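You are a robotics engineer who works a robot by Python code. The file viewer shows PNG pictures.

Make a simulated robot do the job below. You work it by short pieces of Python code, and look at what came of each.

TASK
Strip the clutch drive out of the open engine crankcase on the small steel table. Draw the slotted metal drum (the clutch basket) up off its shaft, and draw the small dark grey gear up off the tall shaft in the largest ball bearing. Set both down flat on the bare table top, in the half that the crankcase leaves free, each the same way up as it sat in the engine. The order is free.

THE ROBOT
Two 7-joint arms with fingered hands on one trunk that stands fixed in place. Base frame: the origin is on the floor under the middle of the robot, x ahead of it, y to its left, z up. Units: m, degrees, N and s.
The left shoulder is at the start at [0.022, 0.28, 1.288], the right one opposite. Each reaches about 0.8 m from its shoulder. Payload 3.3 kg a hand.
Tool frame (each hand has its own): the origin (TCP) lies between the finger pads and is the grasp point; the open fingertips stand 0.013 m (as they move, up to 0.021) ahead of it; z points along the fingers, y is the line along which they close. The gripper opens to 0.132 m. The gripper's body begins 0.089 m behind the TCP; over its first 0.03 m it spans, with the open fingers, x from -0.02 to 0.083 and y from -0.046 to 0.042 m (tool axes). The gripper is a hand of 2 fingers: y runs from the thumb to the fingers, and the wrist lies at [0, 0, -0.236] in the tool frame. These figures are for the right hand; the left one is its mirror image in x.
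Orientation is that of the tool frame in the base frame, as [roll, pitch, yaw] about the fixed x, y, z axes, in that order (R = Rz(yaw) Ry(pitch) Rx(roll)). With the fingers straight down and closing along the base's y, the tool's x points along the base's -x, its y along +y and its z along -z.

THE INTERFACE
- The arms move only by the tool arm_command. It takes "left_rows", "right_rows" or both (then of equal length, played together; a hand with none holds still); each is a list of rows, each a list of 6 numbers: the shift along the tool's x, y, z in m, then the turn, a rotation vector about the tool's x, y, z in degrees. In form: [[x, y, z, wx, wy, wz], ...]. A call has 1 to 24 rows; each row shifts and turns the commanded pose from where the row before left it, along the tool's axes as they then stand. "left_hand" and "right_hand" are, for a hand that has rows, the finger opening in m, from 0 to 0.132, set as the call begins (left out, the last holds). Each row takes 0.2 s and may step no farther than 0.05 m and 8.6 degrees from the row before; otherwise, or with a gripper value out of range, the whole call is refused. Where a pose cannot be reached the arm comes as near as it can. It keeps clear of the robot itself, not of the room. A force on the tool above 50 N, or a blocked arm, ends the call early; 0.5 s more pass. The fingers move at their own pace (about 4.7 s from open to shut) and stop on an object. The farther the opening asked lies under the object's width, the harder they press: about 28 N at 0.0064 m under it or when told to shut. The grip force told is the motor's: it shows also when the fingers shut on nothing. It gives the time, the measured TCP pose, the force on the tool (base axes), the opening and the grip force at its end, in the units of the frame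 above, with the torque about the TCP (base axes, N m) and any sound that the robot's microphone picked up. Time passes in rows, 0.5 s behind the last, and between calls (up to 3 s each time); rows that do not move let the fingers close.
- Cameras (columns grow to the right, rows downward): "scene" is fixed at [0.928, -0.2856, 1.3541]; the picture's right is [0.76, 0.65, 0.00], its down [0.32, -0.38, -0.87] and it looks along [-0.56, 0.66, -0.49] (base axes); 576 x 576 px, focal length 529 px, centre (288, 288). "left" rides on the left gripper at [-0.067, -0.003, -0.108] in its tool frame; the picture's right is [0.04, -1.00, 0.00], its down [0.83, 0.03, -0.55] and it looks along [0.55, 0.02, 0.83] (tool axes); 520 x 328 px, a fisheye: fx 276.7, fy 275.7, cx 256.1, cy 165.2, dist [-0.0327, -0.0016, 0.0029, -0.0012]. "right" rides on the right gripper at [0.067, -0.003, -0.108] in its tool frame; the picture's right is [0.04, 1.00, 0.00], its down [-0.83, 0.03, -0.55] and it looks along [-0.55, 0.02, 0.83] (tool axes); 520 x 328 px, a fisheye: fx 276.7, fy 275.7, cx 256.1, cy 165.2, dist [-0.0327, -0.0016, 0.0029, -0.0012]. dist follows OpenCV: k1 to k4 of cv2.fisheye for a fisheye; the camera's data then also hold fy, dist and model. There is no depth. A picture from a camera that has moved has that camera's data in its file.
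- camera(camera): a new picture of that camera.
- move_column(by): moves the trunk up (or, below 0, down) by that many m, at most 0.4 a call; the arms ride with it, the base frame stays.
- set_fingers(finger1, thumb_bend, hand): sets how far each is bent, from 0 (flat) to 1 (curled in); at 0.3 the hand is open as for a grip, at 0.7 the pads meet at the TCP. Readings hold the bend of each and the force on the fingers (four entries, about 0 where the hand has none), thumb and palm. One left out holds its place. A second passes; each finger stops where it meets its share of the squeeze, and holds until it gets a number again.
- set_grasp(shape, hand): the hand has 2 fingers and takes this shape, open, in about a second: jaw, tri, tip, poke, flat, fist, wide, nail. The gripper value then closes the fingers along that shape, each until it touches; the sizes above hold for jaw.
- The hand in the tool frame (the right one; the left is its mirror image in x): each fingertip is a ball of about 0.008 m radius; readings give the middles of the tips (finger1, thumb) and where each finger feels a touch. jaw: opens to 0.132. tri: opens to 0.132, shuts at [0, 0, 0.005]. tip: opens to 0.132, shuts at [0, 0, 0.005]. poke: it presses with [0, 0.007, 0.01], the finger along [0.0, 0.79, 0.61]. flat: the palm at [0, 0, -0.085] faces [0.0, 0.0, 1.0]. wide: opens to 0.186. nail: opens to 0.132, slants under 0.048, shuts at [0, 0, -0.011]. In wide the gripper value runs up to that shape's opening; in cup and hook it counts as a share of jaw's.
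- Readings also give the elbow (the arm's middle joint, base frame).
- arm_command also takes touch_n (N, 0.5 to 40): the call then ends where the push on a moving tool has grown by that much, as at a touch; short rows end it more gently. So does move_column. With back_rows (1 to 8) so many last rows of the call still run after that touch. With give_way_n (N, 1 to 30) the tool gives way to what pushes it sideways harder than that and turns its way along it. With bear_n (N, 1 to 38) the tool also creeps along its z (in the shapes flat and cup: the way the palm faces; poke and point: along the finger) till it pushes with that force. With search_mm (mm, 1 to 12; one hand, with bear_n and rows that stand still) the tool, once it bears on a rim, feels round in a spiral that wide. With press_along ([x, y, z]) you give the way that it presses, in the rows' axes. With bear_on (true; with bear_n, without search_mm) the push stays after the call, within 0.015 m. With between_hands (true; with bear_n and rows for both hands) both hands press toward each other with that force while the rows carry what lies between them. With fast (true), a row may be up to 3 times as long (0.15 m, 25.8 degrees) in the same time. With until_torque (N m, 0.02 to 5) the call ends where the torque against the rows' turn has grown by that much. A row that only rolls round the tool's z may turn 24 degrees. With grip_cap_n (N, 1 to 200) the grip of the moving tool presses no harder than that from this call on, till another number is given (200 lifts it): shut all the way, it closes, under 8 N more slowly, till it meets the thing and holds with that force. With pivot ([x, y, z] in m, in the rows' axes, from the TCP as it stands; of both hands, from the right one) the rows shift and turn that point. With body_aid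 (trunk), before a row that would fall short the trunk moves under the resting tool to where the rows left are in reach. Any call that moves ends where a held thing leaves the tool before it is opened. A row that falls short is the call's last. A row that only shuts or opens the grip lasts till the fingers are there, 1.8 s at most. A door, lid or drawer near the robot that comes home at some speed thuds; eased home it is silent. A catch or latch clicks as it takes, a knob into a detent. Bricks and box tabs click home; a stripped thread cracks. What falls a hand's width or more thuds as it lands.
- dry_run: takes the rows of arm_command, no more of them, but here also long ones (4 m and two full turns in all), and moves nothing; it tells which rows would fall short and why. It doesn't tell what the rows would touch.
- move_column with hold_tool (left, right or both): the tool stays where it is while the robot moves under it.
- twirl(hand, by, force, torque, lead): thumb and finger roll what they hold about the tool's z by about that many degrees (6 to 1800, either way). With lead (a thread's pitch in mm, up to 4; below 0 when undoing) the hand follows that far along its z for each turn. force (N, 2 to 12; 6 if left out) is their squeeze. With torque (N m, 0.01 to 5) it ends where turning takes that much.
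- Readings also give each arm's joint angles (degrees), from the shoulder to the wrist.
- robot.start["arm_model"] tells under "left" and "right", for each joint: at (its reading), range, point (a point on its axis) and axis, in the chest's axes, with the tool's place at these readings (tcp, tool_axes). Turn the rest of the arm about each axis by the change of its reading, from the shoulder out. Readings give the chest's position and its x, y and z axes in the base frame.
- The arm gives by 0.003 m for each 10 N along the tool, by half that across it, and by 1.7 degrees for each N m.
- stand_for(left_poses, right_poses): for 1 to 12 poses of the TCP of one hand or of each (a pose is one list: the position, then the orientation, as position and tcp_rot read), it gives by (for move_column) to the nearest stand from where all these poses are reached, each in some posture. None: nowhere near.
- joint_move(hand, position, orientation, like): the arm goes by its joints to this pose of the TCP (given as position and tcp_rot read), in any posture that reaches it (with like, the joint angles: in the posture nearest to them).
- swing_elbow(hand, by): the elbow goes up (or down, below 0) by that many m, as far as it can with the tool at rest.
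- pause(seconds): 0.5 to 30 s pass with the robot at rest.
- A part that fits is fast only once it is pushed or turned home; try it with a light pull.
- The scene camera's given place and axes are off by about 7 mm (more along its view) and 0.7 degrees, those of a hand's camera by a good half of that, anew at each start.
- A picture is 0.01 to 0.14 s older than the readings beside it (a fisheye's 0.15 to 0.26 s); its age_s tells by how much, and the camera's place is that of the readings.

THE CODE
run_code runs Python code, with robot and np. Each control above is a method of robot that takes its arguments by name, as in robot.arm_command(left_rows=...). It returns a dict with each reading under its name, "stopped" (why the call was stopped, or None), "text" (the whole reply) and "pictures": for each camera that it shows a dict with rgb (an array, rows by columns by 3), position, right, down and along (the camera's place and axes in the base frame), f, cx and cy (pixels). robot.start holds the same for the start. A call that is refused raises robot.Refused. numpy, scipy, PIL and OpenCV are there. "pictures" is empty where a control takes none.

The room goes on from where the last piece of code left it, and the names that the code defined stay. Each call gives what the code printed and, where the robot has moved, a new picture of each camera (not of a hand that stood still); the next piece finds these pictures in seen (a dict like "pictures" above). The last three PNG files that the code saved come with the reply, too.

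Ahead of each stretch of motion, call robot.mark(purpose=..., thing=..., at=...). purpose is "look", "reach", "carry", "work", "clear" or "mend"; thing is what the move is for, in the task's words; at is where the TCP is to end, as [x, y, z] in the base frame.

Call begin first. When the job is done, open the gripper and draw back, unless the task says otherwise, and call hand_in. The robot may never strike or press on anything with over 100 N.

Request:
begin()

```text
The code runs in /workdir/runs/start0.
time: 0.0
left_position: [0.3888, 0.4119, 1.2053]
left_tcp_rot: [-180.0, 0.0, 179.9]
left_contact_force: [-0.3, -1.0, 0.5]
left_torque: [0.0, 0.0, 0.01]
left_finger_gap: 0.1319
left_finger_force: 0.0
left_shape: jaw
left_bend: [0.3, 0.3]
left_finger forces: [0.0, 0.0, 0.0, 0.1, 0.0, 0.0]
left_fingertips: [[-0.0002, 0.0741, 0.0048], [-0.0001, -0.075, 0.0056]]
left_joint angles: [-30.3, 146.3, 33.7, 84.7, -82.0, 46.5, -149.9]
left_elbow: [0.1678, 0.4303, 1.4934]
right_position: [0.284, 0.0179, 1.1264]
right_tcp_rot: [-179.9, -0.1, -180.0]
right_contact_force: [-0.7, -0.3, 0.6]
right_torque: [0.01, 0.0, -0.01]
right_finger_gap: 0.1321
right_finger_force: 0.1
right_shape: jaw
right_bend: [0.3, 0.3]
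right_finger forces: [0.1, 0.0, 0.0, 0.1, 0.1, 0.0]
right_fingertips: [[0.0012, 0.074, 0.0046], [-0.0004, -0.0739, 0.0046]]
right_joint angles: [124.9, -11.3, -93.3, 93.0, -77.2, 32.9, 107.1]
right_elbow: [0.2543, -0.1954, 1.4434]
trunk travel left (down, up): [-0.569, 0.192]
chest position: [0.0057, 0.0017, 1.2854]
chest axes: [[0.9999, 0.0004, -0.0114], [-0.0004, 1.0, -0.0019], [0.0114, 0.0019, 0.9999]]
at 0 s; pictures: scene, right, left
```

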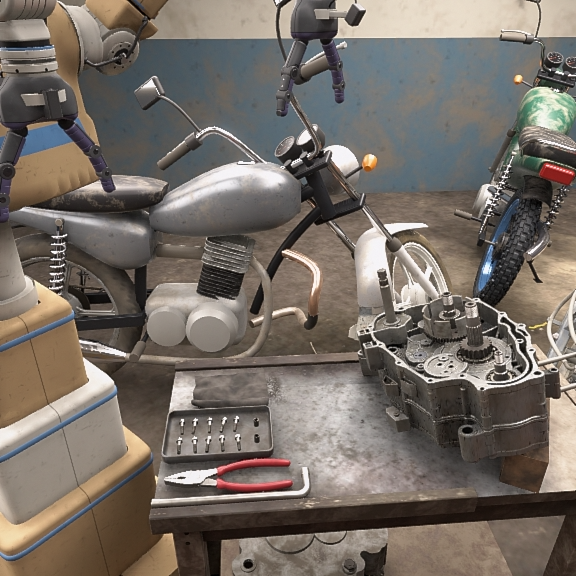

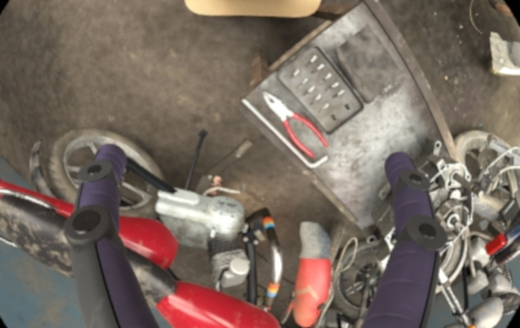

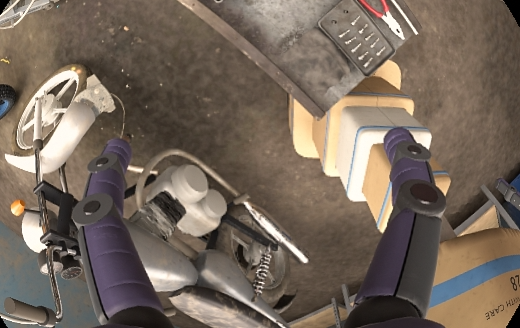

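```python
from PIL import Image
import cv2, os
print(robot.start.keys())
P=robot.start['pictures']
for k,v in P.items():
    print(k,{a:(b if a!='rgb' else b.shape) for a,b in v.items()})
print(robot.start['arm_model'])
im=Image.fromarray(P['scene']['rgb'])
im.crop((340,250,576,500)).resize((1180,1250),Image.LANCZOS).save('a.png')
im.resize((1152,1152),Image.LANCZOS).save('b.png')
Image.fromarray(P['right']['rgb']).resize((1560,984),Image.LANCZOS).save('c.png')
```

```text
dict_keys(['stopped', 'text', 'time', 'left_position', 'left_tcp_rot', 'left_contact_force', 'left_torque', 'left_finger_gap', 'left_finger_force', 'left_shape', 'left_bend', 'left_finger forces', 'left_fingertips', 'left_joint angles', 'left_elbow', 'right_position', 'right_tcp_rot', 'right_contact_force', 'right_torque', 'right_finger_gap', 'right_finger_force', 'right_shape', 'right_bend', 'right_finger forces', 'right_fingertips', 'right_joint angles', 'right_elbow', 'trunk travel left (down, up)', 'chest position', 'chest axes', 'pictures', 'arm_model'])
scene {'position': array([ 0.928 , -0.2856,  1.3541]), 'right': array([0.7604, 0.6494, 0.    ]), 'down': array([ 0.3206, -0.3754, -0.8697]), 'along': array([-0.5648,  0.6613, -0.4936]), 'f': 528.7, 'cx': 288.0, 'cy': 288.0, 'age_s': 0.043, 'rgb': (576, 576, 3)}
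right {'position': array([0.2165, 0.0132, 1.2355]), 'right': array([-0.0401,  0.9992, -0.002 ]), 'down': array([0.834 , 0.0346, 0.5508]), 'along': array([ 0.5505,  0.0204, -0.8346]), 'f': 276.7, 'cx': 256.1, 'cy': 165.2, 'fy': 275.7, 'dist': array([-0.0327, -0.0016,  0.0029, -0.0012]), 'model': 'fisheye', 'age_s': 0.176, 'rgb': (328, 520, 3)}
left {'position': array([0.4573, 0.4074, 1.3144]), 'right': array([-0.0399, -0.9992,  0.0018]), 'down': array([-0.8324,  0.0342,  0.5531]), 'along': array([-0.5528,  0.0206, -0.8331]), 'f': 276.7, 'cx': 256.1, 'cy': 165.2, 'fy': 275.7, 'dist': array([-0.0327, -0.0016,  0.0029, -0.0012]), 'model': 'fisheye', 'age_s': 0.187, 'rgb': (328, 520, 3)}
{'left': {'at': [-30.33, 146.31, 33.74, 84.66, -82.01, 46.48, -149.95], 'range': [[-66.0, 170.0], [-23.0, 147.0], [-147.0, 147.0], [2.0, 144.0], [-84.0, 84.0], [-115.0, 115.0], [-172.0, 172.0]], 'point': [[0.0157, 0.2117, 0.0013], [0.0157, 0.2778, 0.0015], [0.0522, 0.3261, 0.0644], [0.1621, 0.4258, 0.207], [0.3515, 0.3618, 0.2111], [0.3779, 0.4064, 0.1628], [0.3787, 0.4065, 0.1078]], 'axis': [[0.0, -1.0, -0.0019], [0.8648, 0.001, -0.502], [-0.4177, -0.5533, -0.7207], [0.2487, 0.6933, -0.6764], [-0.3345, -0.5939, -0.7317], [-0.8656, 0.5007, -0.0107], [-0.014, -0.0029, 0.9999]], 'slides': [False, False, False, False, False, False, False], 'tcp': [0.3812, 0.4071, -0.0735], 'tool_axes': [[-0.9999, -0.0002, -0.014], [-0.0002, 1.0, 0.0029], [0.014, 0.0029, -0.9999]]}, 'right': {'at': [124.9, -11.29, -93.27, 93.01, -77.15, 32.93, 107.1], 'range': [[-66.0, 170.0], [-23.0, 147.0], [-147.0, 147.0], [2.0, 144.0], [-84.0, 84.0], [-115.0, 115.0], [-172.0, 172.0]], 'point': [[0.0157, -0.2166, 0.0005], [0.0157, -0.2827, 0.0004], [0.0858, -0.2657, 0.0497], [0.2457, -0.1983, 0.1602], [0.2348, 0.0003, 0.139],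 [0.2723, 0.0118, 0.0801], [0.2731, 0.012, 0.0252]], 'axis': [[0.0, -1.0, -0.0019], [0.575, 0.0016, -0.8182], [0.8024, 0.1947, 0.5642], [-0.5832, 0.0544, 0.8105], [0.7946, 0.2458, 0.5552], [-0.2945, 0.9557, -0.0017], [0.0137, 0.0024, -0.9999]], 'slides': [False, False, False, False, False, False, False], 'tcp': [0.2756, 0.0124, -0.1562], 'tool_axes': [[-0.9999, -0.0005, -0.0137], [-0.0005, 1.0, 0.0024], [0.0137, 0.0024, -0.9999]]}}
at 0 s; pictures: a.png, b.png, c.png
```

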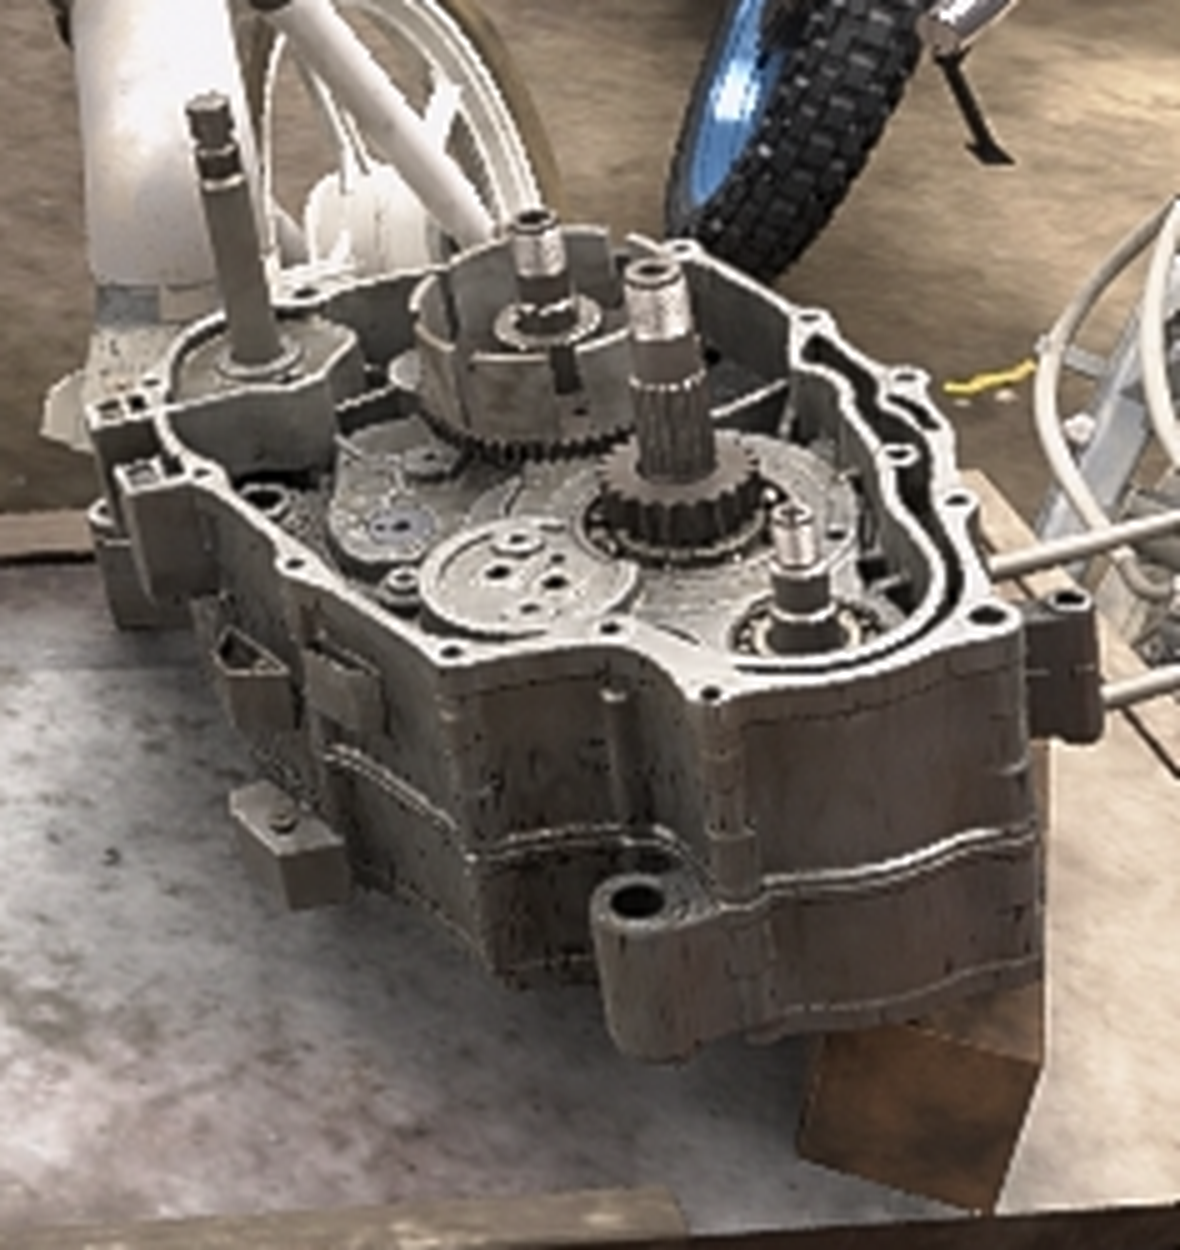

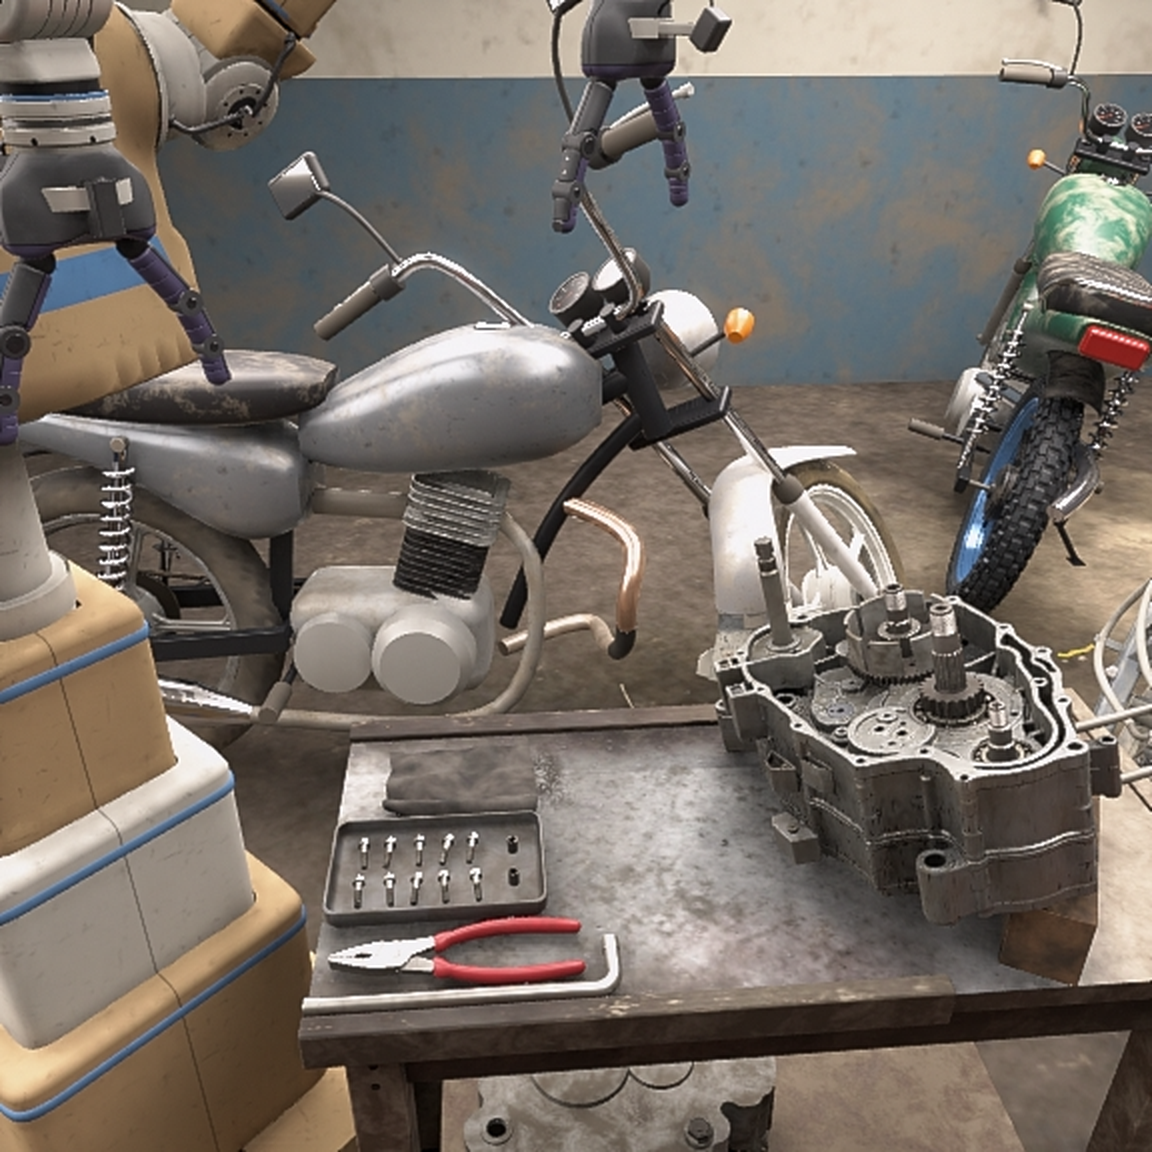

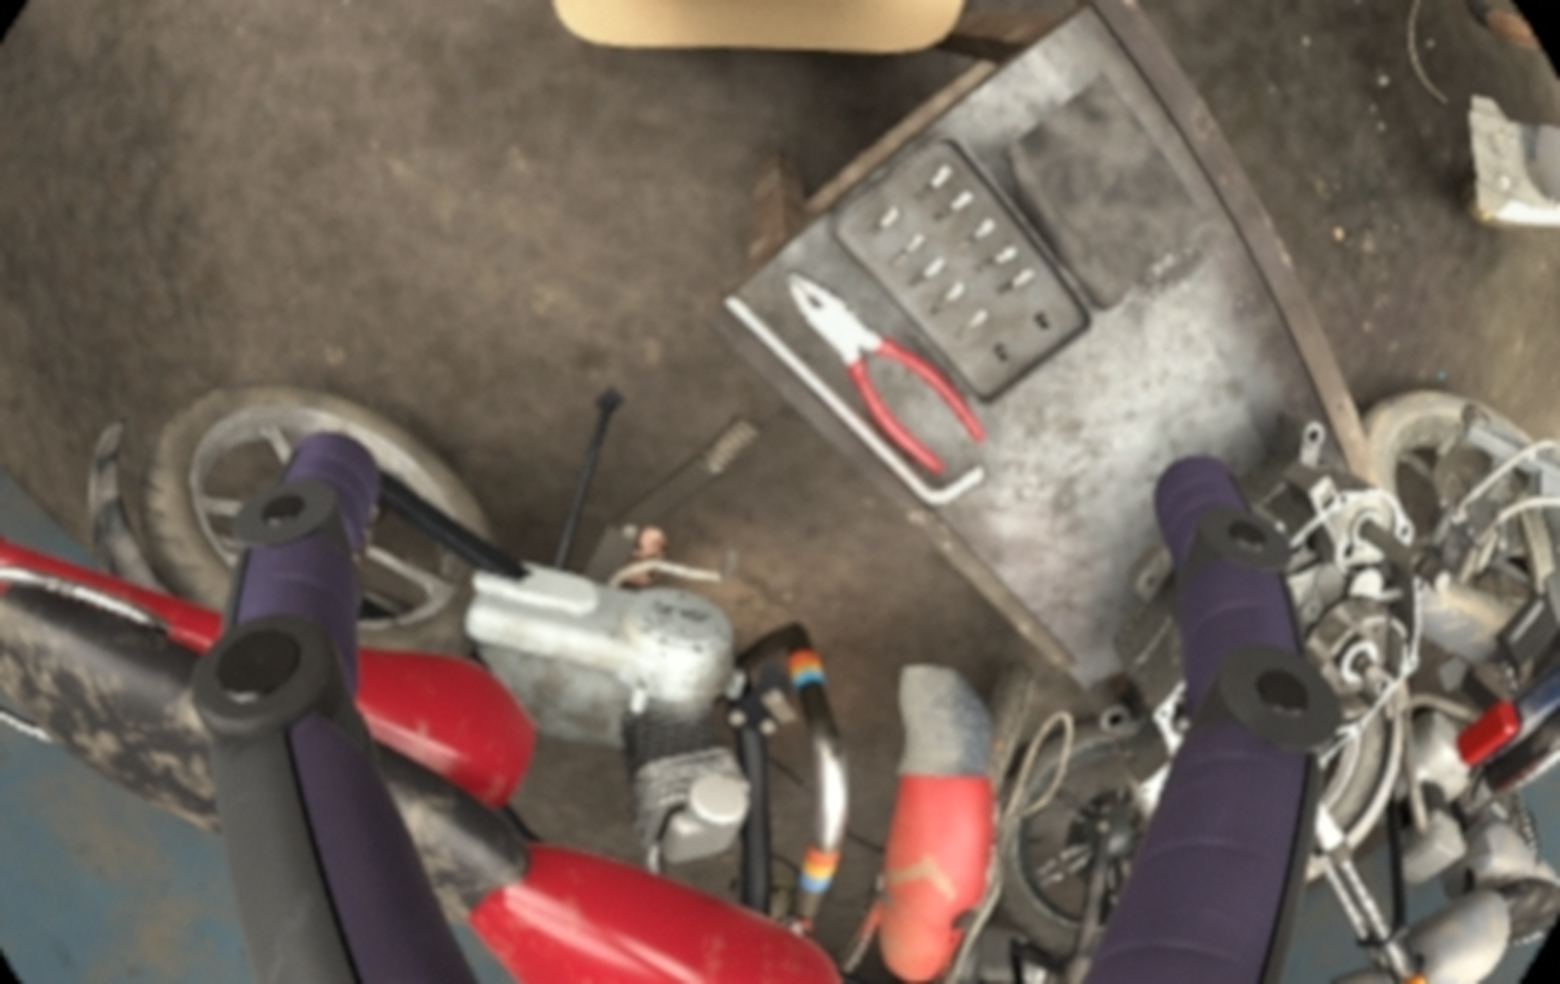

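```python
from scipy.spatial.transform import Rotation as Rot
from scipy.optimize import least_squares
np.set_printoptions(precision=4,suppress=True)
def camR(c): return np.array([c['right'],c['down'],c['along']]).T
def ray(c,u,v):
    if c.get('model')=='fisheye':
        K=np.array([[c['f'],0,c['cx']],[0,c['fy'],c['cy']],[0,0,1]])
        x=(u-c['cx'])/c['f']; y=(v-c['cy'])/c['fy']; td=np.hypot(x,y); t=td; k=c['dist']
        for i in range(20): t=td/(1+k[0]*t**2+k[1]*t**4+k[2]*t**6+k[3]*t**8)
        d=np.array([np.sin(t)*x/max(td,1e-9),np.sin(t)*y/max(td,1e-9),np.cos(t)])
    else:
        d=np.array([(u-c['cx'])/c['f'],(v-c['cy'])/c['f'],1]); d/=np.linalg.norm(d)
    return np.array(c['position']),camR(c)@d
def proj(c,p):
    p=np.atleast_2d(p); q=(p-c['position'])@camR(c)
    if c.get('model')=='fisheye':
        r=np.hypot(q[:,0],q[:,1]); t=np.arctan2(r,q[:,2]); k=c['dist']
        td=t*(1+k[0]*t**2+k[1]*t**4+k[2]*t**6+k[3]*t**8)
        return np.c_[c['cx']+c['f']*td*q[:,0]/r,c['cy']+c['fy']*td*q[:,1]/r]
    return np.c_[c['cx']+c['f']*q[:,0]/q[:,2],c['cy']+c['f']*q[:,1]/q[:,2]]
def tri(obs):
    A=np.zeros((3,3));b=np.zeros(3);rs=[]
    for c,u,v in obs:
        o,d=ray(c,u,v);M=np.eye(3)-np.outer(d,d);A+=M;b+=M@o;rs.append((o,M))
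    p=np.linalg.solve(A,b)
    return p,np.array([np.linalg.norm(M@(p-o)) for o,M in rs])
def onz(c,u,v,z):
    o,d=ray(c,u,v);return o+d*(z-o[2])/d[2]
S0,R0,L0=P['scene'],P['right'],P['left']
print('plier tip',tri([(S0,165,479),(R0,264,92.5),(L0,404,39)]))
print('handle1',tri([(S0,290,463.5),(R0,327,146)]))
print('handle2',tri([(S0,292,483.5),(R0,313,157)]))
print('allen end',tri([(S0,152,502),(R0,243,100)]))
print('dowel1',tri([(S0,256.5,422),(R0,347.5,107)]))
print('dowel2',tri([(S0,257,438),(R0,334,118)]))
print('basket shaft top',tri([(S0,447,293.5),(R0,459,225)]))
print('basket hub',tri([(S0,449.5,314),(R0,452.5,220)]))
print('kick top',tri([(S0,381.5,270),(R0,468,187)]))
print('kick base',tri([(S0,391.5,322),(R0,455,173)]))
Image.fromarray(R0['rgb']).crop((360,120,520,300)).resize((1120,1260),Image.LANCZOS).save('a.png')
Image.fromarray(L0['rgb']).resize((1560,984),Image.LANCZOS).save('c.png')
```

```text
plier tip (array([0.3987, 0.0348, 0.6702]), array([0.0032, 0.0039, 0.0029]))
handle1 (array([0.5275, 0.1925, 0.6662]), array([0.0035, 0.0035]))
handle2 (array([0.5582, 0.1614, 0.6694]), array([0.0035, 0.0035]))
allen end (array([ 0.4202, -0.0088,  0.6728]), array([0.001, 0.001]))
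dowel1 (array([0.4213, 0.2236, 0.6703]), array([0.0034, 0.0034]))
dowel2 (array([0.4503, 0.1949, 0.672 ]), array([0.0038, 0.0038]))
basket shaft top (array([0.6104, 0.529 , 0.875 ]), array([0.0009, 0.0009]))
basket hub (array([0.6223, 0.5302, 0.84  ]), array([0.0052, 0.0052]))
kick top (array([0.4913, 0.4864, 0.8872]), array([0.0112, 0.0112]))
kick base (array([0.5152, 0.516 , 0.783 ]), array([0.0043, 0.0043]))
at 0 s; pictures: a.png, c.png
```

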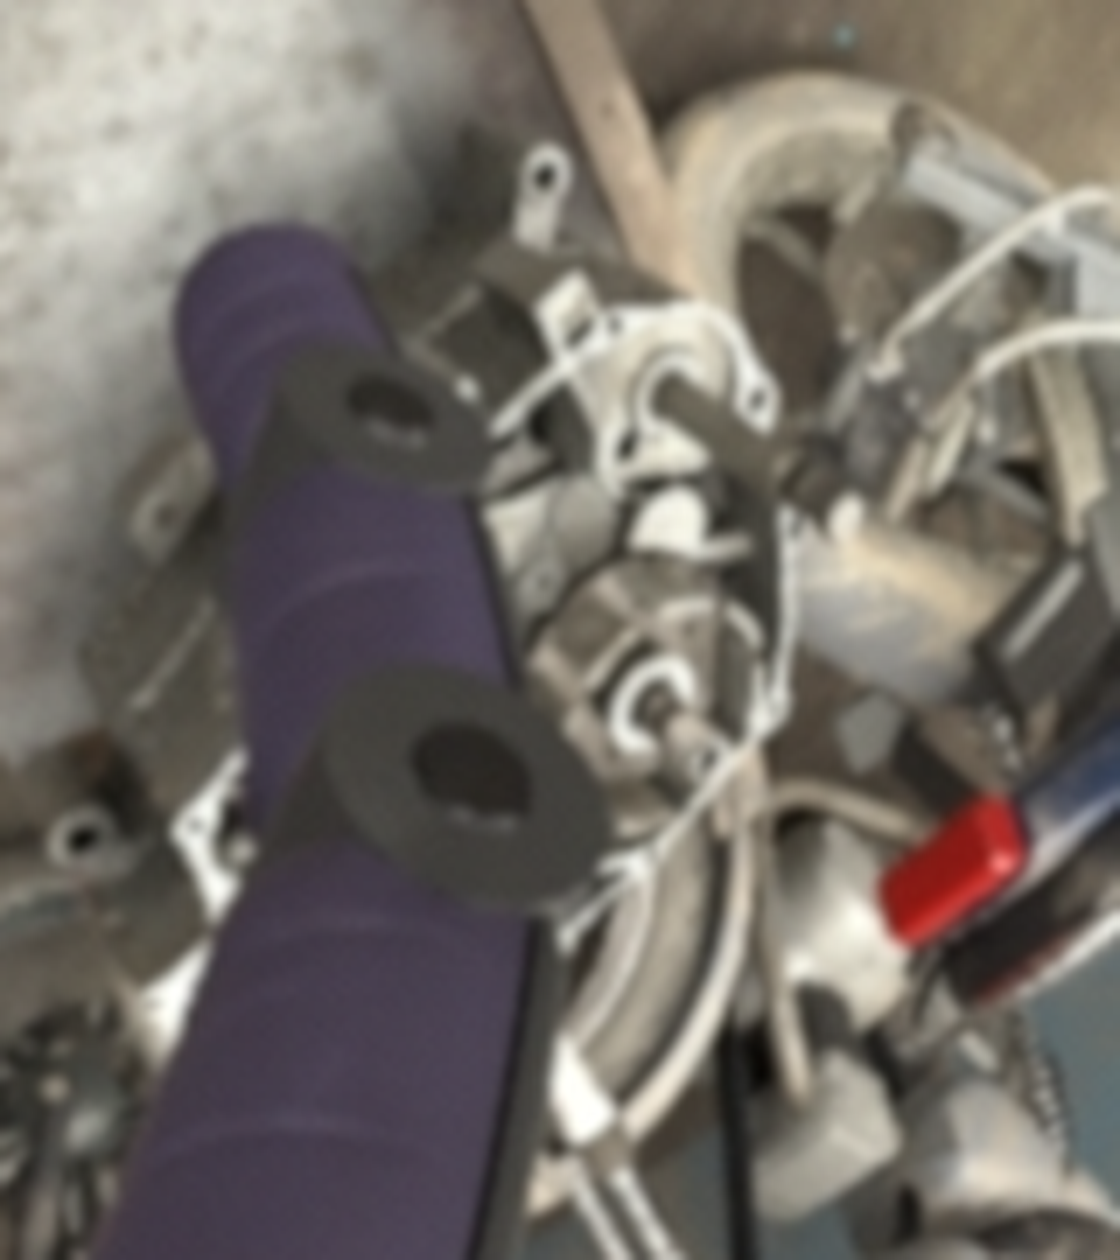

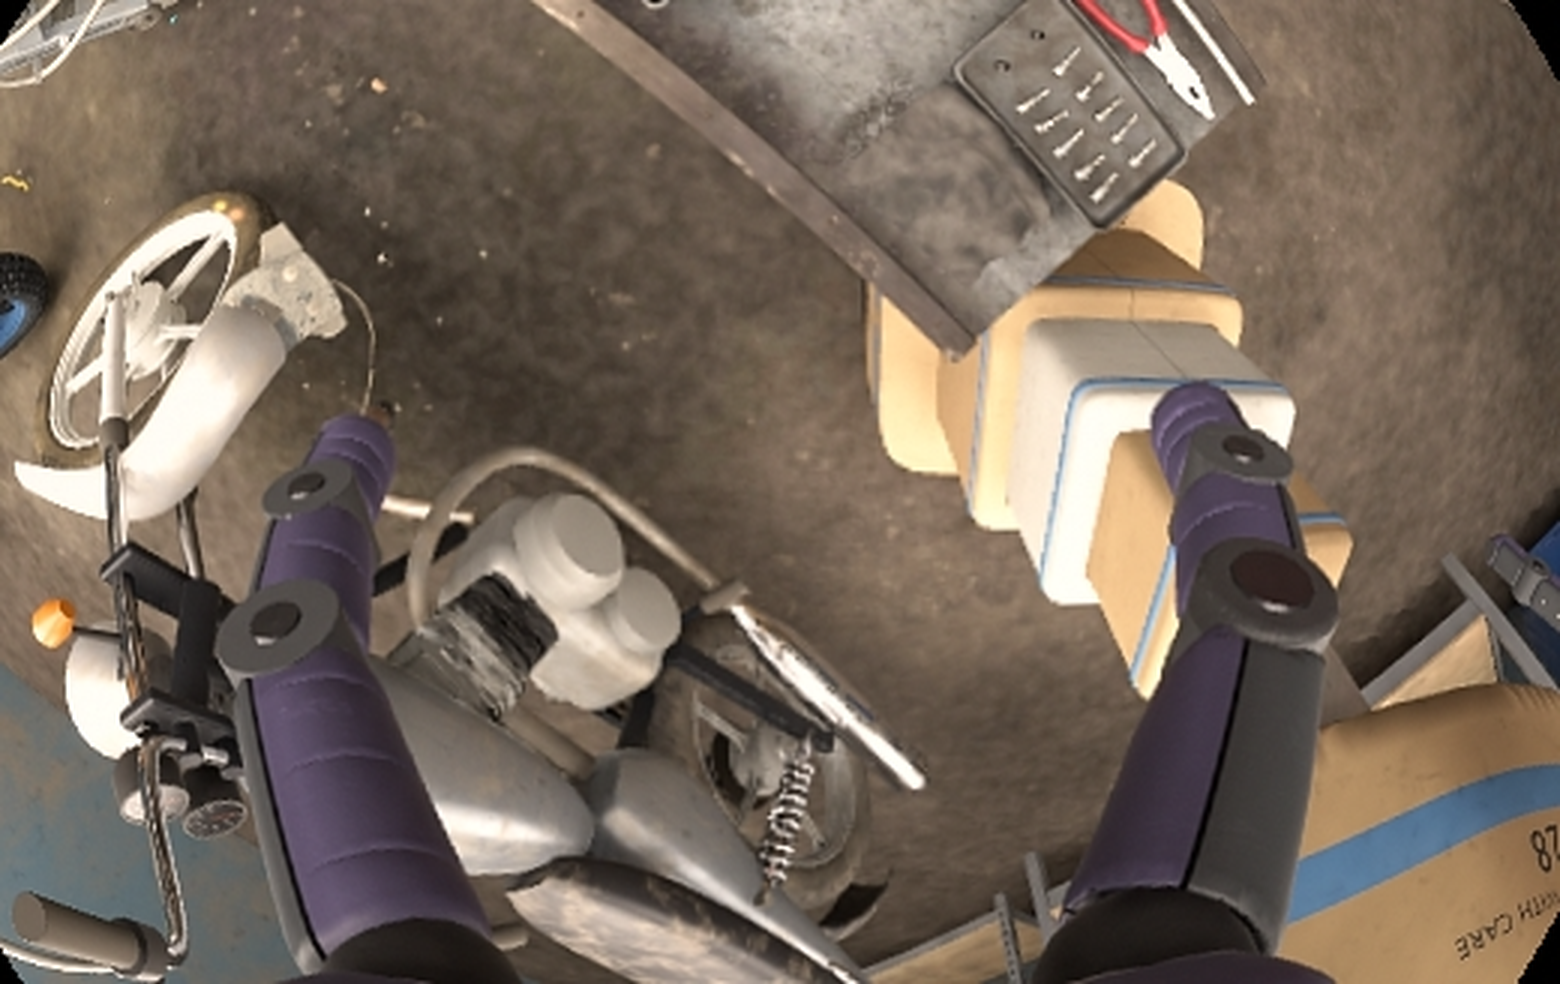

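```python
print('basket shaft top',tri([(S0,447,293.5),(R0,360+706/7,120+764/7)]))
print('basket hub',tri([(S0,449.5,314),(R0,360+655/7,120+707/7)]))
print('kick top',tri([(S0,381.5,270),(R0,360+846/7,120+522/7)]))
print('kick base',tri([(S0,391.5,322),(R0,360+668/7,120+392/7)]))
print('lug',tri([(S0,340+635/5,250+902/5),(R0,360+82/7,120+840/7)]))
print('lug',tri([(S0,340+452/5,250+652/5),(R0,360+197/7,120+828/7)]))
for z in (0.78,0.8,0.82): print('gear',onz(S0,340+680/5,250+470/5,z))
for n,(u,v) in dict(a=(176,367),b=(151,512),c=(476,490),d=(535,345),e=(576,492)).items(): print(n,onz(S0,u,v,0.66))
for yaw in (180,135,90,45,0,-45,-90,-135):
    out=[]
    for p in ([0.62,0.53,0.82],[0.70,0.48,0.79],[0.5,0.33,0.69]):
        try:
            r=robot.stand_for(left_poses=[p+[180,0,yaw],[p[0],p[1],p[2]+0.12,180,0,yaw]])
            out.append(r.get('by'))
        except robot.Refused as e: out.append(str(e))
    print(yaw,out)
print(r)
```

```text
basket shaft top (array([0.6127, 0.5268, 0.8827]), array([0.0064, 0.0064]))
basket hub (array([0.6225, 0.5311, 0.8419]), array([0.0073, 0.0073]))
kick top (array([0.49  , 0.502 , 0.8989]), array([0.0069, 0.0069]))
kick base (array([0.5184, 0.5119, 0.7891]), array([0.0069, 0.0069]))
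lug (array([0.7511, 0.3459, 0.7722]), array([0.0054, 0.0054]))
lug (array([0.6803, 0.3484, 0.8305]), array([0.0058, 0.0058]))
gear [0.6727 0.5499 0.78  ]
gear [0.6816 0.5208 0.8   ]
gear [0.6905 0.4917 0.82  ]
a [0.1733 0.2349 0.66  ]
b [ 0.424  -0.0167  0.66  ]
c [0.7835 0.3437 0.66  ]
d [0.7212 0.8066 0.66  ]
e [0.9055 0.4428 0.66  ]
180 [None, None, -0.3]
135 [None, None, -0.3]
90 [None, None, -0.3]
45 [None, None, -0.3]
0 [None, None, -0.3]
-45 [None, None, -0.3]
-90 [None, None, -0.3]
-135 [None, None, -0.3]
{'stopped': None, 'text': 'by: -0.3', 'by': -0.3, 'pictures': {}}
at 0 s; pictures: scene
```

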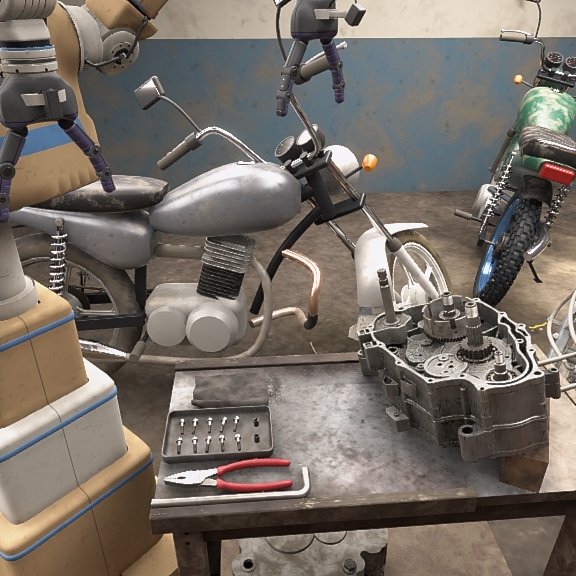

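```python
AM=robot.start['arm_model']['left']
q0=np.array(AM['at']);AP=np.array(AM['point']);AX=np.array(AM['axis']);RNG=np.array(AM['range'])
AX=AX/np.linalg.norm(AX,axis=1)[:,None]
def fk_chest(q):
    R=np.eye(3);t=np.zeros(3);pts=[]
    for i in range(7):
        pts.append(R@AP[i]+t)
        Ri=Rot.from_rotvec(AX[i]*np.radians(q[i]-q0[i])).as_matrix()
        t=t+R@(AP[i]-Ri@AP[i]);R=R@Ri
    return R@np.array(AM['tcp'])+t,R@np.array(AM['tool_axes']).T,np.array(pts)
rng=np.random.default_rng(0)
best=0
for i in range(4000):
    q=rng.uniform(RNG[:,0],RNG[:,1]);p,R,pts=fk_chest(q);d=np.linalg.norm(pts[5]-pts[1])
    if d>best:best=d;bq=q
print(best,bq)
def toolR(az,tilt,roll=0):
    # fingers lean by tilt from straight down toward azimuth az; roll=0: camera (left hand, -x) on the far/upper side
    a,t=np.radians(az),np.radians(tilt)
    h=np.array([np.cos(a),np.sin(a),0]);z=h*np.sin(t)-np.array([0,0,np.cos(t)])
    y=np.array([-np.sin(a),np.cos(a),0]);x=np.cross(y,z)
    return np.c_[x,y,z]@Rot.from_euler('z',roll,degrees=True).as_matrix()
def rpy(R): return list(Rot.from_matrix(R).as_euler('xyz',degrees=True))
for nm,p,az in (('basket',[0.62,0.53,0.84],22),('gear',[0.69,0.49,0.81],17)):
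  for tilt in (10,20,30,40,50,60):
    r=robot.stand_for(left_poses=[p+rpy(toolR(az,tilt)),[p[0],p[1],p[2]+0.11]+rpy(toolR(az,tilt))])
    print(nm,tilt,r['by'])
```

```text
0.562781004220474 [136.3943  59.8528  74.0596  12.2266  -0.6315 -23.6524 159.5658]
basket 10 None
basket 20 None
basket 30 -0.2
basket 40 -0.3
basket 50 -0.3
basket 60 -0.2
gear 10 None
gear 20 None
gear 30 None
gear 40 None
gear 50 -0.3
gear 60 -0.4
at 0 s; pictures: scene
```

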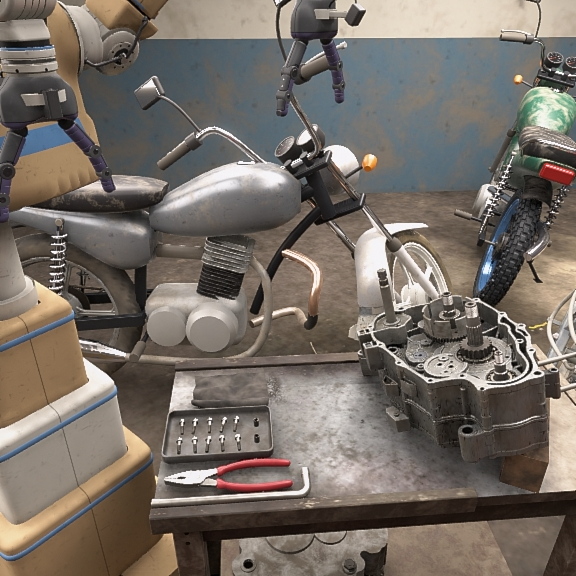

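```python
from scipy.spatial.transform import Slerp
state=dict(robot.start)
def upd(r):
    for k,v in r.items():
        if k not in('pictures',): state[k]=v
    return r
def pose():
    return np.array(state['left_position']),Rot.from_euler('xyz',state['left_tcp_rot'],degrees=True).as_matrix()
def rows_from(poses,start=None):
    p,R=start if start is not None else pose();rows=[]
    for p2,R2 in poses:
        rows.append([float(x) for x in np.r_[R.T@(p2-p),Rot.from_matrix(R.T@R2).as_rotvec(degrees=True)]]);p,R=p2,R2
    return rows
def ease(n,a=0.6):
    t=np.arange(1,n+1)/n;return (1-a)*t+a*(3*t*t-2*t**3)
def line(p1,R1,n,start=None,a=0.6):
    p,R=start if start is not None else pose();sl=Slerp([0,1],Rot.from_matrix([R,R1]))
    return [(p+(np.array(p1)-p)*s,sl(min(s,1)).as_matrix()) for s in ease(n,a)]
def show(r):
    for k in ('stopped','time','left_position','left_tcp_rot','left_contact_force','left_torque','left_finger_gap','left_finger_force','left_finger forces','left_fingertips','left_joint angles','left_elbow','chest position'):
        if k in r: print(k,r[k])
    for k in r:
        if k not in robot.start: print('+',k,r[k])
def ik(p,R,chest_z,qi,n=1):
    cp=np.array(state['chest position']).copy();cp[2]=chest_z;CR=np.array(state['chest axes']).T
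    pc=CR.T@(np.array(p)-cp);Rc=CR.T@R
    def f(q):
        a,b,_=fk_chest(q);return np.r_[(a-pc)*1000,Rot.from_matrix(Rc.T@b).as_rotvec(degrees=True)*3,(q-qi)*0.005]
    s=least_squares(f,np.clip(qi,RNG[:,0]+1.1,RNG[:,1]-1.1),bounds=(RNG[:,0]+1,RNG[:,1]-1))
    return s.x,np.linalg.norm(s.fun[:6]),(CR@fk_chest(s.x)[2].T).T+cp
for tgt in ([0.55,0.50,1.27],[0.56,0.50,1.24]):
    ps=line(tgt,toolR(22,35),8)
    print(robot.dry_run(left_rows=rows_from(ps))['text'])
q=q0.copy()
for p,R in ps:
    q,e,pts=ik(p,R,1.2854,q);print(q.round(0),round(e,2),pts[3])
for p,R in (([0.62,0.52,0.84],toolR(22,35)),([0.69,0.49,0.82],toolR(17,45)),([0.5,0.33,0.68],toolR(10,30)),([0.38,0.45,0.69],toolR(22,20))):
    q,e,pts=ik(p,R,1.0054,q);print(p,q.round(0),round(e,2),pts[3])
```

```text
every row is in reach
left fingertips at the last pose, as now bent (base frame): [[0.525, 0.568, 1.267], [0.581, 0.43, 1.267]]
every row is in reach
left fingertips at the last pose, as now bent (base frame): [[0.535, 0.568, 1.237], [0.591, 0.43, 1.237]]
[ -31.  146.   34.   82.  -81.   44. -150.] 0.0 [0.1736 0.4292 1.4861]
[ -32.  145.   34.   80.  -79.   41. -148.] 0.0 [0.1738 0.432  1.4838]
[ -33.  145.   35.   77.  -77.   37. -145.] 0.0 [0.1749 0.4353 1.4804]
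[ -34.  144.   36.   75.  -73.   32. -141.] 0.0 [0.1772 0.4383 1.476 ]
[ -35.  143.   36.   73.  -70.   27. -138.] 0.0 [0.1809 0.4406 1.471 ]
[ -37.  143.   37.   71.  -66.   23. -135.] 0.0 [0.1856 0.4417 1.4658]
[ -38.  143.   37.   69.  -64.   19. -132.] 0.0 [0.1905 0.4417 1.4612]
[ -39.  143.   38.   68.  -62.   17. -131.] 0.0 [0.1943 0.4413 1.4579]
[0.62, 0.52, 0.84] [ -62.  146.   37.   53.  -46.   15. -131.] 0.0 [0.2532 0.4293 1.1029]
[0.69, 0.49, 0.82] [ -65.  146.   31.   60.  -24.    3. -124.] 21.48 [0.2583 0.4304 1.0876]
[0.5, 0.33, 0.68] [ -65.  146.   34.  105.  -36.  -19. -106.] 6.21 [0.2587 0.4293 1.0887]
[0.38, 0.45, 0.69] [ -47.  124.   20.  119.  -45.  -14. -108.] 0.0 [0.1655 0.5153 1.1019]
at 0 s; pictures: scene
```

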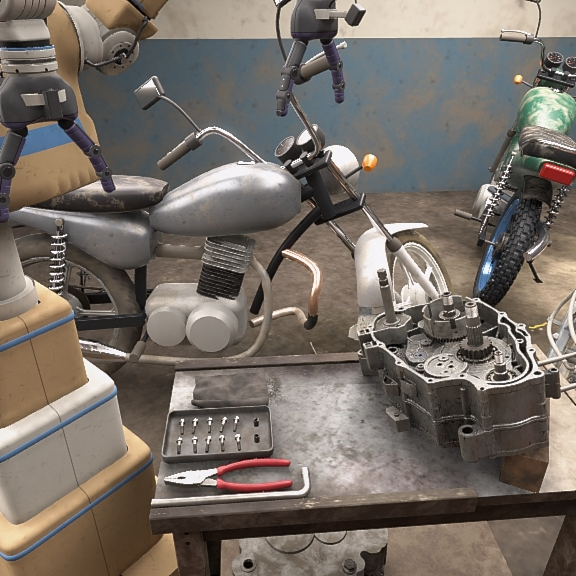

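```python
def sols(p,R,cz,n=40):
    out=[]
    for i in range(n):
        q,e,pts=ik(p,R,cz,rng.uniform(RNG[:,0],RNG[:,1]))
        if e<1: out.append((min((q-RNG[:,0]).min(),(RNG[:,1]-q).min()),q,pts[3]))
    out.sort(key=lambda a:-a[0]);return out
for p,R,cz in (([0.56,0.50,1.24],toolR(22,35),1.2854),([0.62,0.52,0.84],toolR(22,35),1.0),([0.69,0.49,0.82],toolR(17,45),1.0),([0.5,0.33,0.68],toolR(10,30),1.0)):
    print(p)
    for m,q,el in sols(p,R,cz)[:14]: print('  ',round(m),q.round(0),el)
```

```text
[0.56, 0.5, 1.24]
   17 [138.  -0. 130.  74.  41.  27. -64.] [0.2312 0.3008 1.4886]
   14 [ 137.   39. -133.   66.  -68.   12. -135.] [0.1989 0.4477 1.4465]
   13 [ 137.   39. -134.   66.  -67.   13. -135.] [0.1986 0.4474 1.447 ]
   9 [121.  -4.  93.  62.  75.   6. -40.] [0.2749 0.2856 1.4316]
   6 [ -42.  141.   45.   66.  -67.   13. -135.] [0.1983 0.4471 1.448 ]
   5 [ -40.  142.   39.   68.  -63.   16. -132.] [0.1952 0.4427 1.4556]
   3 [ -53.  137.   71.   59.  -81.   -1. -145.] [0.2125 0.4576 1.4178]
   2 [ 126.   43. -106.   58.  -82.   -3. -146.] [0.2143 0.458  1.4144]
   1 [ -36.  146.   28.   71.  -54.   21. -125.] [0.1897 0.4315 1.4709]
   1 [  70.   21.    8.   78.    0. -114.   90.] [0.2844 0.387  1.2173]
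   1 [  70.   21.    7.   78.    1. -114.   89.] [0.2842 0.3875 1.2173]
   1 [  70.   21.    8.   78.    0. -114.   89.] [0.2843 0.3872 1.2173]
   1 [  70.   21.    8.   78.    0. -114.   90.] [0.2844 0.3871 1.2173]
   1 [ 142.   36. -146.   69.  -59.   19. -129.] [0.1925 0.4379 1.4626]
[0.62, 0.52, 0.84]
   31 [ 71.  14.   7.  49.  53. -83.  42.] [0.2967 0.3533 0.9358]
   28 [110.   5. 113.  48.  54.  11. -40.] [0.2963 0.3298 1.0866]
   27 [ 68.  16.   5.  55.  40. -88.  55.] [0.2894 0.3629 0.919 ]
   26 [ 65.  23.  13.  57. -35. -89. 120.] [0.273  0.4005 0.9138]
   26 [ 66.  17.   5.  57.  33. -89.  61.] [0.2861 0.367  0.9127]
   25 [ 63.  19.   8.  61.  10. -90.  82.] [0.2781 0.3778 0.9012]
   25 [ 63.  19.   8.  61.  10. -90.  82.] [0.2781 0.3778 0.9012]
   24 [ 63.  19.   8.  61.   8. -91.  83.] [0.2778 0.3784 0.9009]
   24 [ 63.  20.  10.  61.  -5. -91.  94.] [0.2754 0.3838 0.9003]
   23 [ 110.   37. -115.   44.  -61.    3. -149.] [0.2579 0.436  1.0719]
   22 [105.   4.  99.  43.  62.   1. -29.] [0.301  0.3301 1.0694]
   18 [ 107.   38. -107.   41.  -64.   -2. -154.] [0.2595 0.4366 1.0649]
   18 [ 79.  10.  18.  40.  66. -70.  23.] [0.3064 0.338  0.9717]
   15 [100.   5.  81.  37.  69. -13. -16.] [0.3045 0.3325 1.051 ]
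[0.69, 0.49, 0.82]
   44 [ 66.  21.   1.  46. -19. -67. 111.] [0.2793 0.3857 0.913 ]
   44 [ 66.  21.   1.  46. -19. -67. 110.] [0.2794 0.3849 0.9125]
   42 [ 68.  24.  -4.  44. -28. -64. 122.] [0.2777 0.397  0.9232]
   39 [ 65.  16.   8.  48.   1. -69.  88.] [0.2853 0.3614 0.9051]
   38 [ 65.  15.   8.  48.   1. -69.  88.] [0.2854 0.3612 0.9052]
   35 [ 66.  12.  12.  47.  13. -68.  75.] [0.2906 0.3472 0.9089]
   34 [ 72.  28. -16.  39. -39. -57. 138.] [0.2769 0.4102 0.9447]
   30 [ 72.   7.  22.  42.  33. -61.  49.] [0.3023 0.3244 0.9332]
   29 [ 73.   6.  24.  41.  35. -59.  46.] [0.3036 0.3222 0.9376]
   28 [ 74.  29. -22.  37. -42. -53. 144.] [0.2771 0.4137 0.9548]
   28 [ 99.   5. 107.  34.  46.   0. -28.] [0.3072 0.33   1.0358]
   27 [ 79.   4.  36.  35.  44. -50.  30.] [0.3092 0.3157 0.9639]
   27 [ 79.   4.  37.  35.  45. -49.  29.] [0.3094 0.3156 0.9659]
   26 [ 83.   3.  47.  31.  48. -41.  20.] [0.3109 0.3166 0.9836]
[0.5, 0.33, 0.68]
   27 [ 100.   43. -117.  102.  -57.  -25. -114.] [0.2498 0.4605 1.025 ]
   17 [  87.   46.  -97.  101.  -67.  -31. -120.] [0.2419 0.4708 0.9841]
   17 [ 22.   6.  -1. 106.   6. -98.  94.] [0.1544 0.3098 0.7421]
   17 [ 22.   6.  -2. 106.   8. -98.  93.] [0.1545 0.3116 0.7424]
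   17 [ 22.   2.   7. 106. -12. -98. 104.] [0.156  0.2951 0.7416]
   16 [ 23.   9.  -7. 106.  23. -99.  85.] [0.1571 0.3231 0.7454]
   16 [ 23.   9.  -8. 106.  23. -99.  85.] [0.1573 0.3236 0.7456]
   16 [ 23.  10.  -9. 105.  26. -99.  83.] [0.1582 0.3259 0.7465]
   16 [ 23.  10.  -9. 105.  27. -99.  82.] [0.1586 0.3268 0.7469]
   16 [ 24.  11. -10. 105.  29. -99.  81.] [0.1594 0.3286 0.7476]
   16 [  85.   47.  -93.  101.  -68.  -32. -121.] [0.2409 0.4714 0.9779]
   15 [  25.   13.  -16.  104.   42. -100.   74.] [0.1651 0.3381 0.7529]
   14 [  83.   47.  -91.  100.  -70.  -32. -122.] [0.24   0.4717 0.9732]
   14 [  29.   -6.   25.  102.  -58. -101.  130.] [0.181  0.2595 0.7565]
at 0 s; pictures: none, as the robot has not moved
```

```python
robot.mark(purpose="reach",thing="clutch basket",at=[0.56,0.49,1.0])
try:
    r=upd(robot.joint_move(hand='left',position=[0.56,0.49,1.21],orientation=[float(a) for a in rpy(toolR(20,40))],like=[66,18,8,72,0,-105,90]))
    print(r['text'])
    L1=robot.camera(camera='left')['pictures']['left']
    Image.fromarray(L1['rgb']).resize((1560,984),Image.LANCZOS).save('c.png')
except robot.Refused as e: print(e)
```

```text
time: 4.9
left_position: [0.5599, 0.4873, 1.2092]
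left_tcp_rot: [-179.8, 40.1, -160.0]
left_contact_force: [0.4, -0.1, -0.4]
left_torque: [-0.02, -0.01, 0.0]
left_finger_gap: 0.1319
left_finger_force: 0.2
left_shape: jaw
left_bend: [0.3, 0.3]
left_finger forces: [0.0, 0.0, 0.0, 0.0, 0.0, 0.1]
left_fingertips: [[-0.0002, 0.0741, 0.0048], [-0.0002, -0.0743, 0.0051]]
left_joint angles: [60.5, 25.7, -5.0, 89.0, 35.2, -113.2, 68.1]
left_elbow: [0.2637, 0.4047, 1.1811]
right_position: [0.2839, 0.0179, 1.1263]
right_tcp_rot: [-179.9, -0.1, -180.0]
right_contact_force: [0.3, -0.7, 0.0]
right_torque: [0.01, 0.01, 0.03]
right_finger_gap: 0.1321
right_finger_force: 0.1
right_shape: jaw
right_bend: [0.3, 0.3]
right_finger forces: [0.0, 0.0, 0.1, 0.1, 0.1, 0.1]
right_fingertips: [[0.0012, 0.074, 0.0046], [-0.0004, -0.0739, 0.0046]]
right_joint angles: [124.8, -11.4, -93.3, 93.1, -77.2, 32.9, 107.2]
right_elbow: [0.2543, -0.1954, 1.4434]
trunk travel left (down, up): [-0.569, 0.192]
chest position: [0.0063, 0.001, 1.2868]
chest axes: [[0.9999, 0.0, -0.0118], [0.0, 1.0, -0.0019], [0.0118, 0.0019, 0.9999]]
at 5 s; pictures: scene, left, c.png
```

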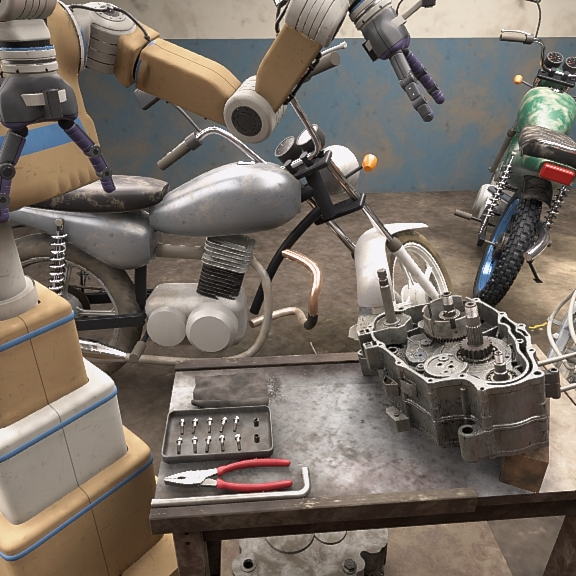

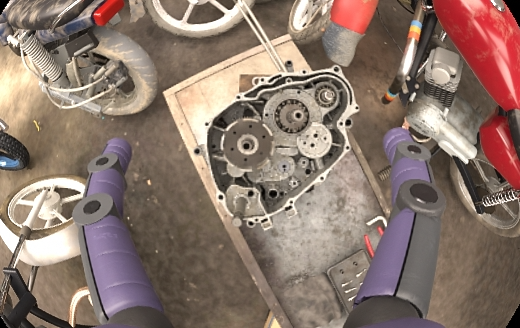

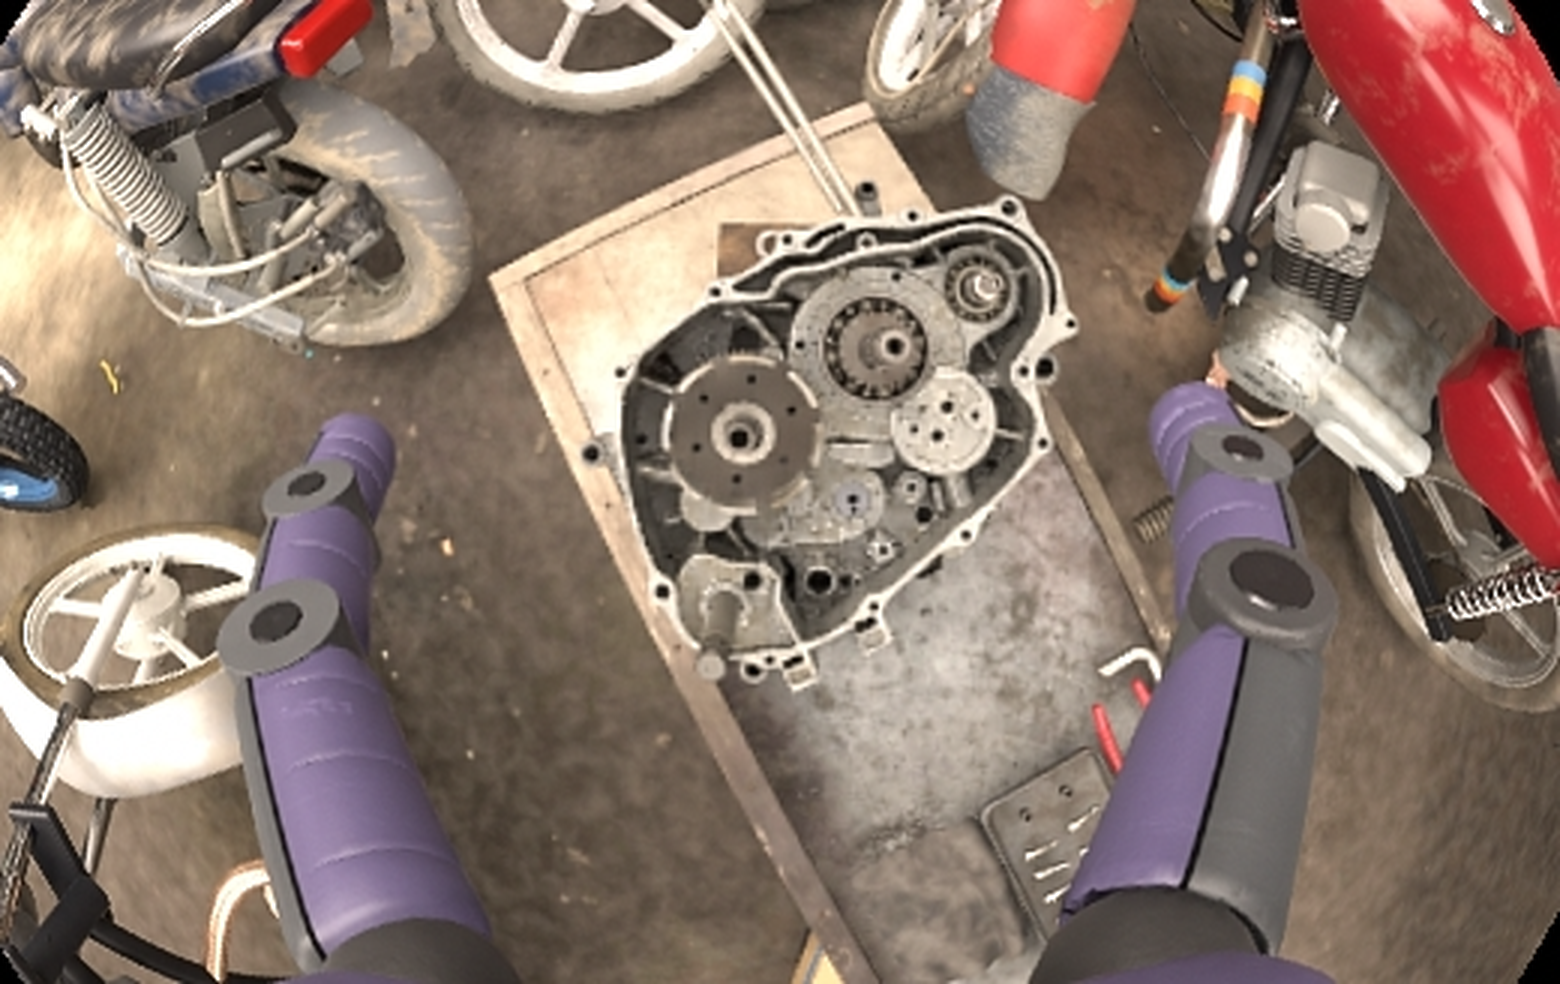

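```python
def grab(cam,n=4):
    cs=[robot.camera(camera=cam)['pictures'][cam] for i in range(n)]
    c=dict(cs[-1]);c['rgb']=np.mean([x['rgb'].astype(float) for x in cs],0).round().astype(np.uint8);return c
L1=grab('left');S1=grab('scene');L1['pose']=pose();L1['tips']=state['left_fingertips']
def zoom(c,box,s,name=None,pts=None,grid=10,gamma=1.0,lines=None):
    x0,y0,x1,y1=box
    a=(255*(c['rgb']/255.)**gamma).astype(np.uint8)
    M=np.array([[s,0,-x0*s],[0,s,-y0*s]],float)
    im=cv2.warpAffine(a,M,(int((x1-x0)*s),int((y1-y0)*s)),flags=cv2.INTER_CUBIC)
    if grid:
        for u in range(int(np.ceil(x0/grid))*grid,x1,grid):
            cv2.line(im,(int((u-x0)*s),0),(int((u-x0)*s),8),(255,255,0),1);cv2.putText(im,str(u),(int((u-x0)*s)-12,20),0,0.4,(255,255,0),1)
        for v in range(int(np.ceil(y0/grid))*grid,y1,grid):
            cv2.line(im,(0,int((v-y0)*s)),(8,int((v-y0)*s)),(255,255,0),1);cv2.putText(im,str(v),(10,int((v-y0)*s)+4),0,0.4,(255,255,0),1)
    if pts is not None:
        for grp,col in pts:
            for u,v in grp: cv2.circle(im,(int(round((u-x0)*s)),int(round((v-y0)*s))),2,col,-1)
    if name: Image.fromarray(im).save(name)
    return im
zoom(L1,(190,55,370,235),7,'a.png');zoom(S1,(350,260,570,450),6,'b.png',gamma=0.8)
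print('basket top',tri([(S1,447,293.5),(L1,739/3-.33,438/3-.33)]))
print('crank top',tri([(S1,470,304),(L1,893/3-.33,346/3-.33)]))
print('kick top',tri([(S1,381.5,270),(L1,711/3-.33,666/3-.33)]))
```

```text
basket top (array([0.6125, 0.5311, 0.8742]), array([0.0031, 0.0031]))
crank top (array([0.6798, 0.4643, 0.9098]), array([0.0037, 0.0037]))
kick top (array([0.488 , 0.5053, 0.8894]), array([0.0021, 0.0021]))
at 5 s; pictures: a.png, b.png
```

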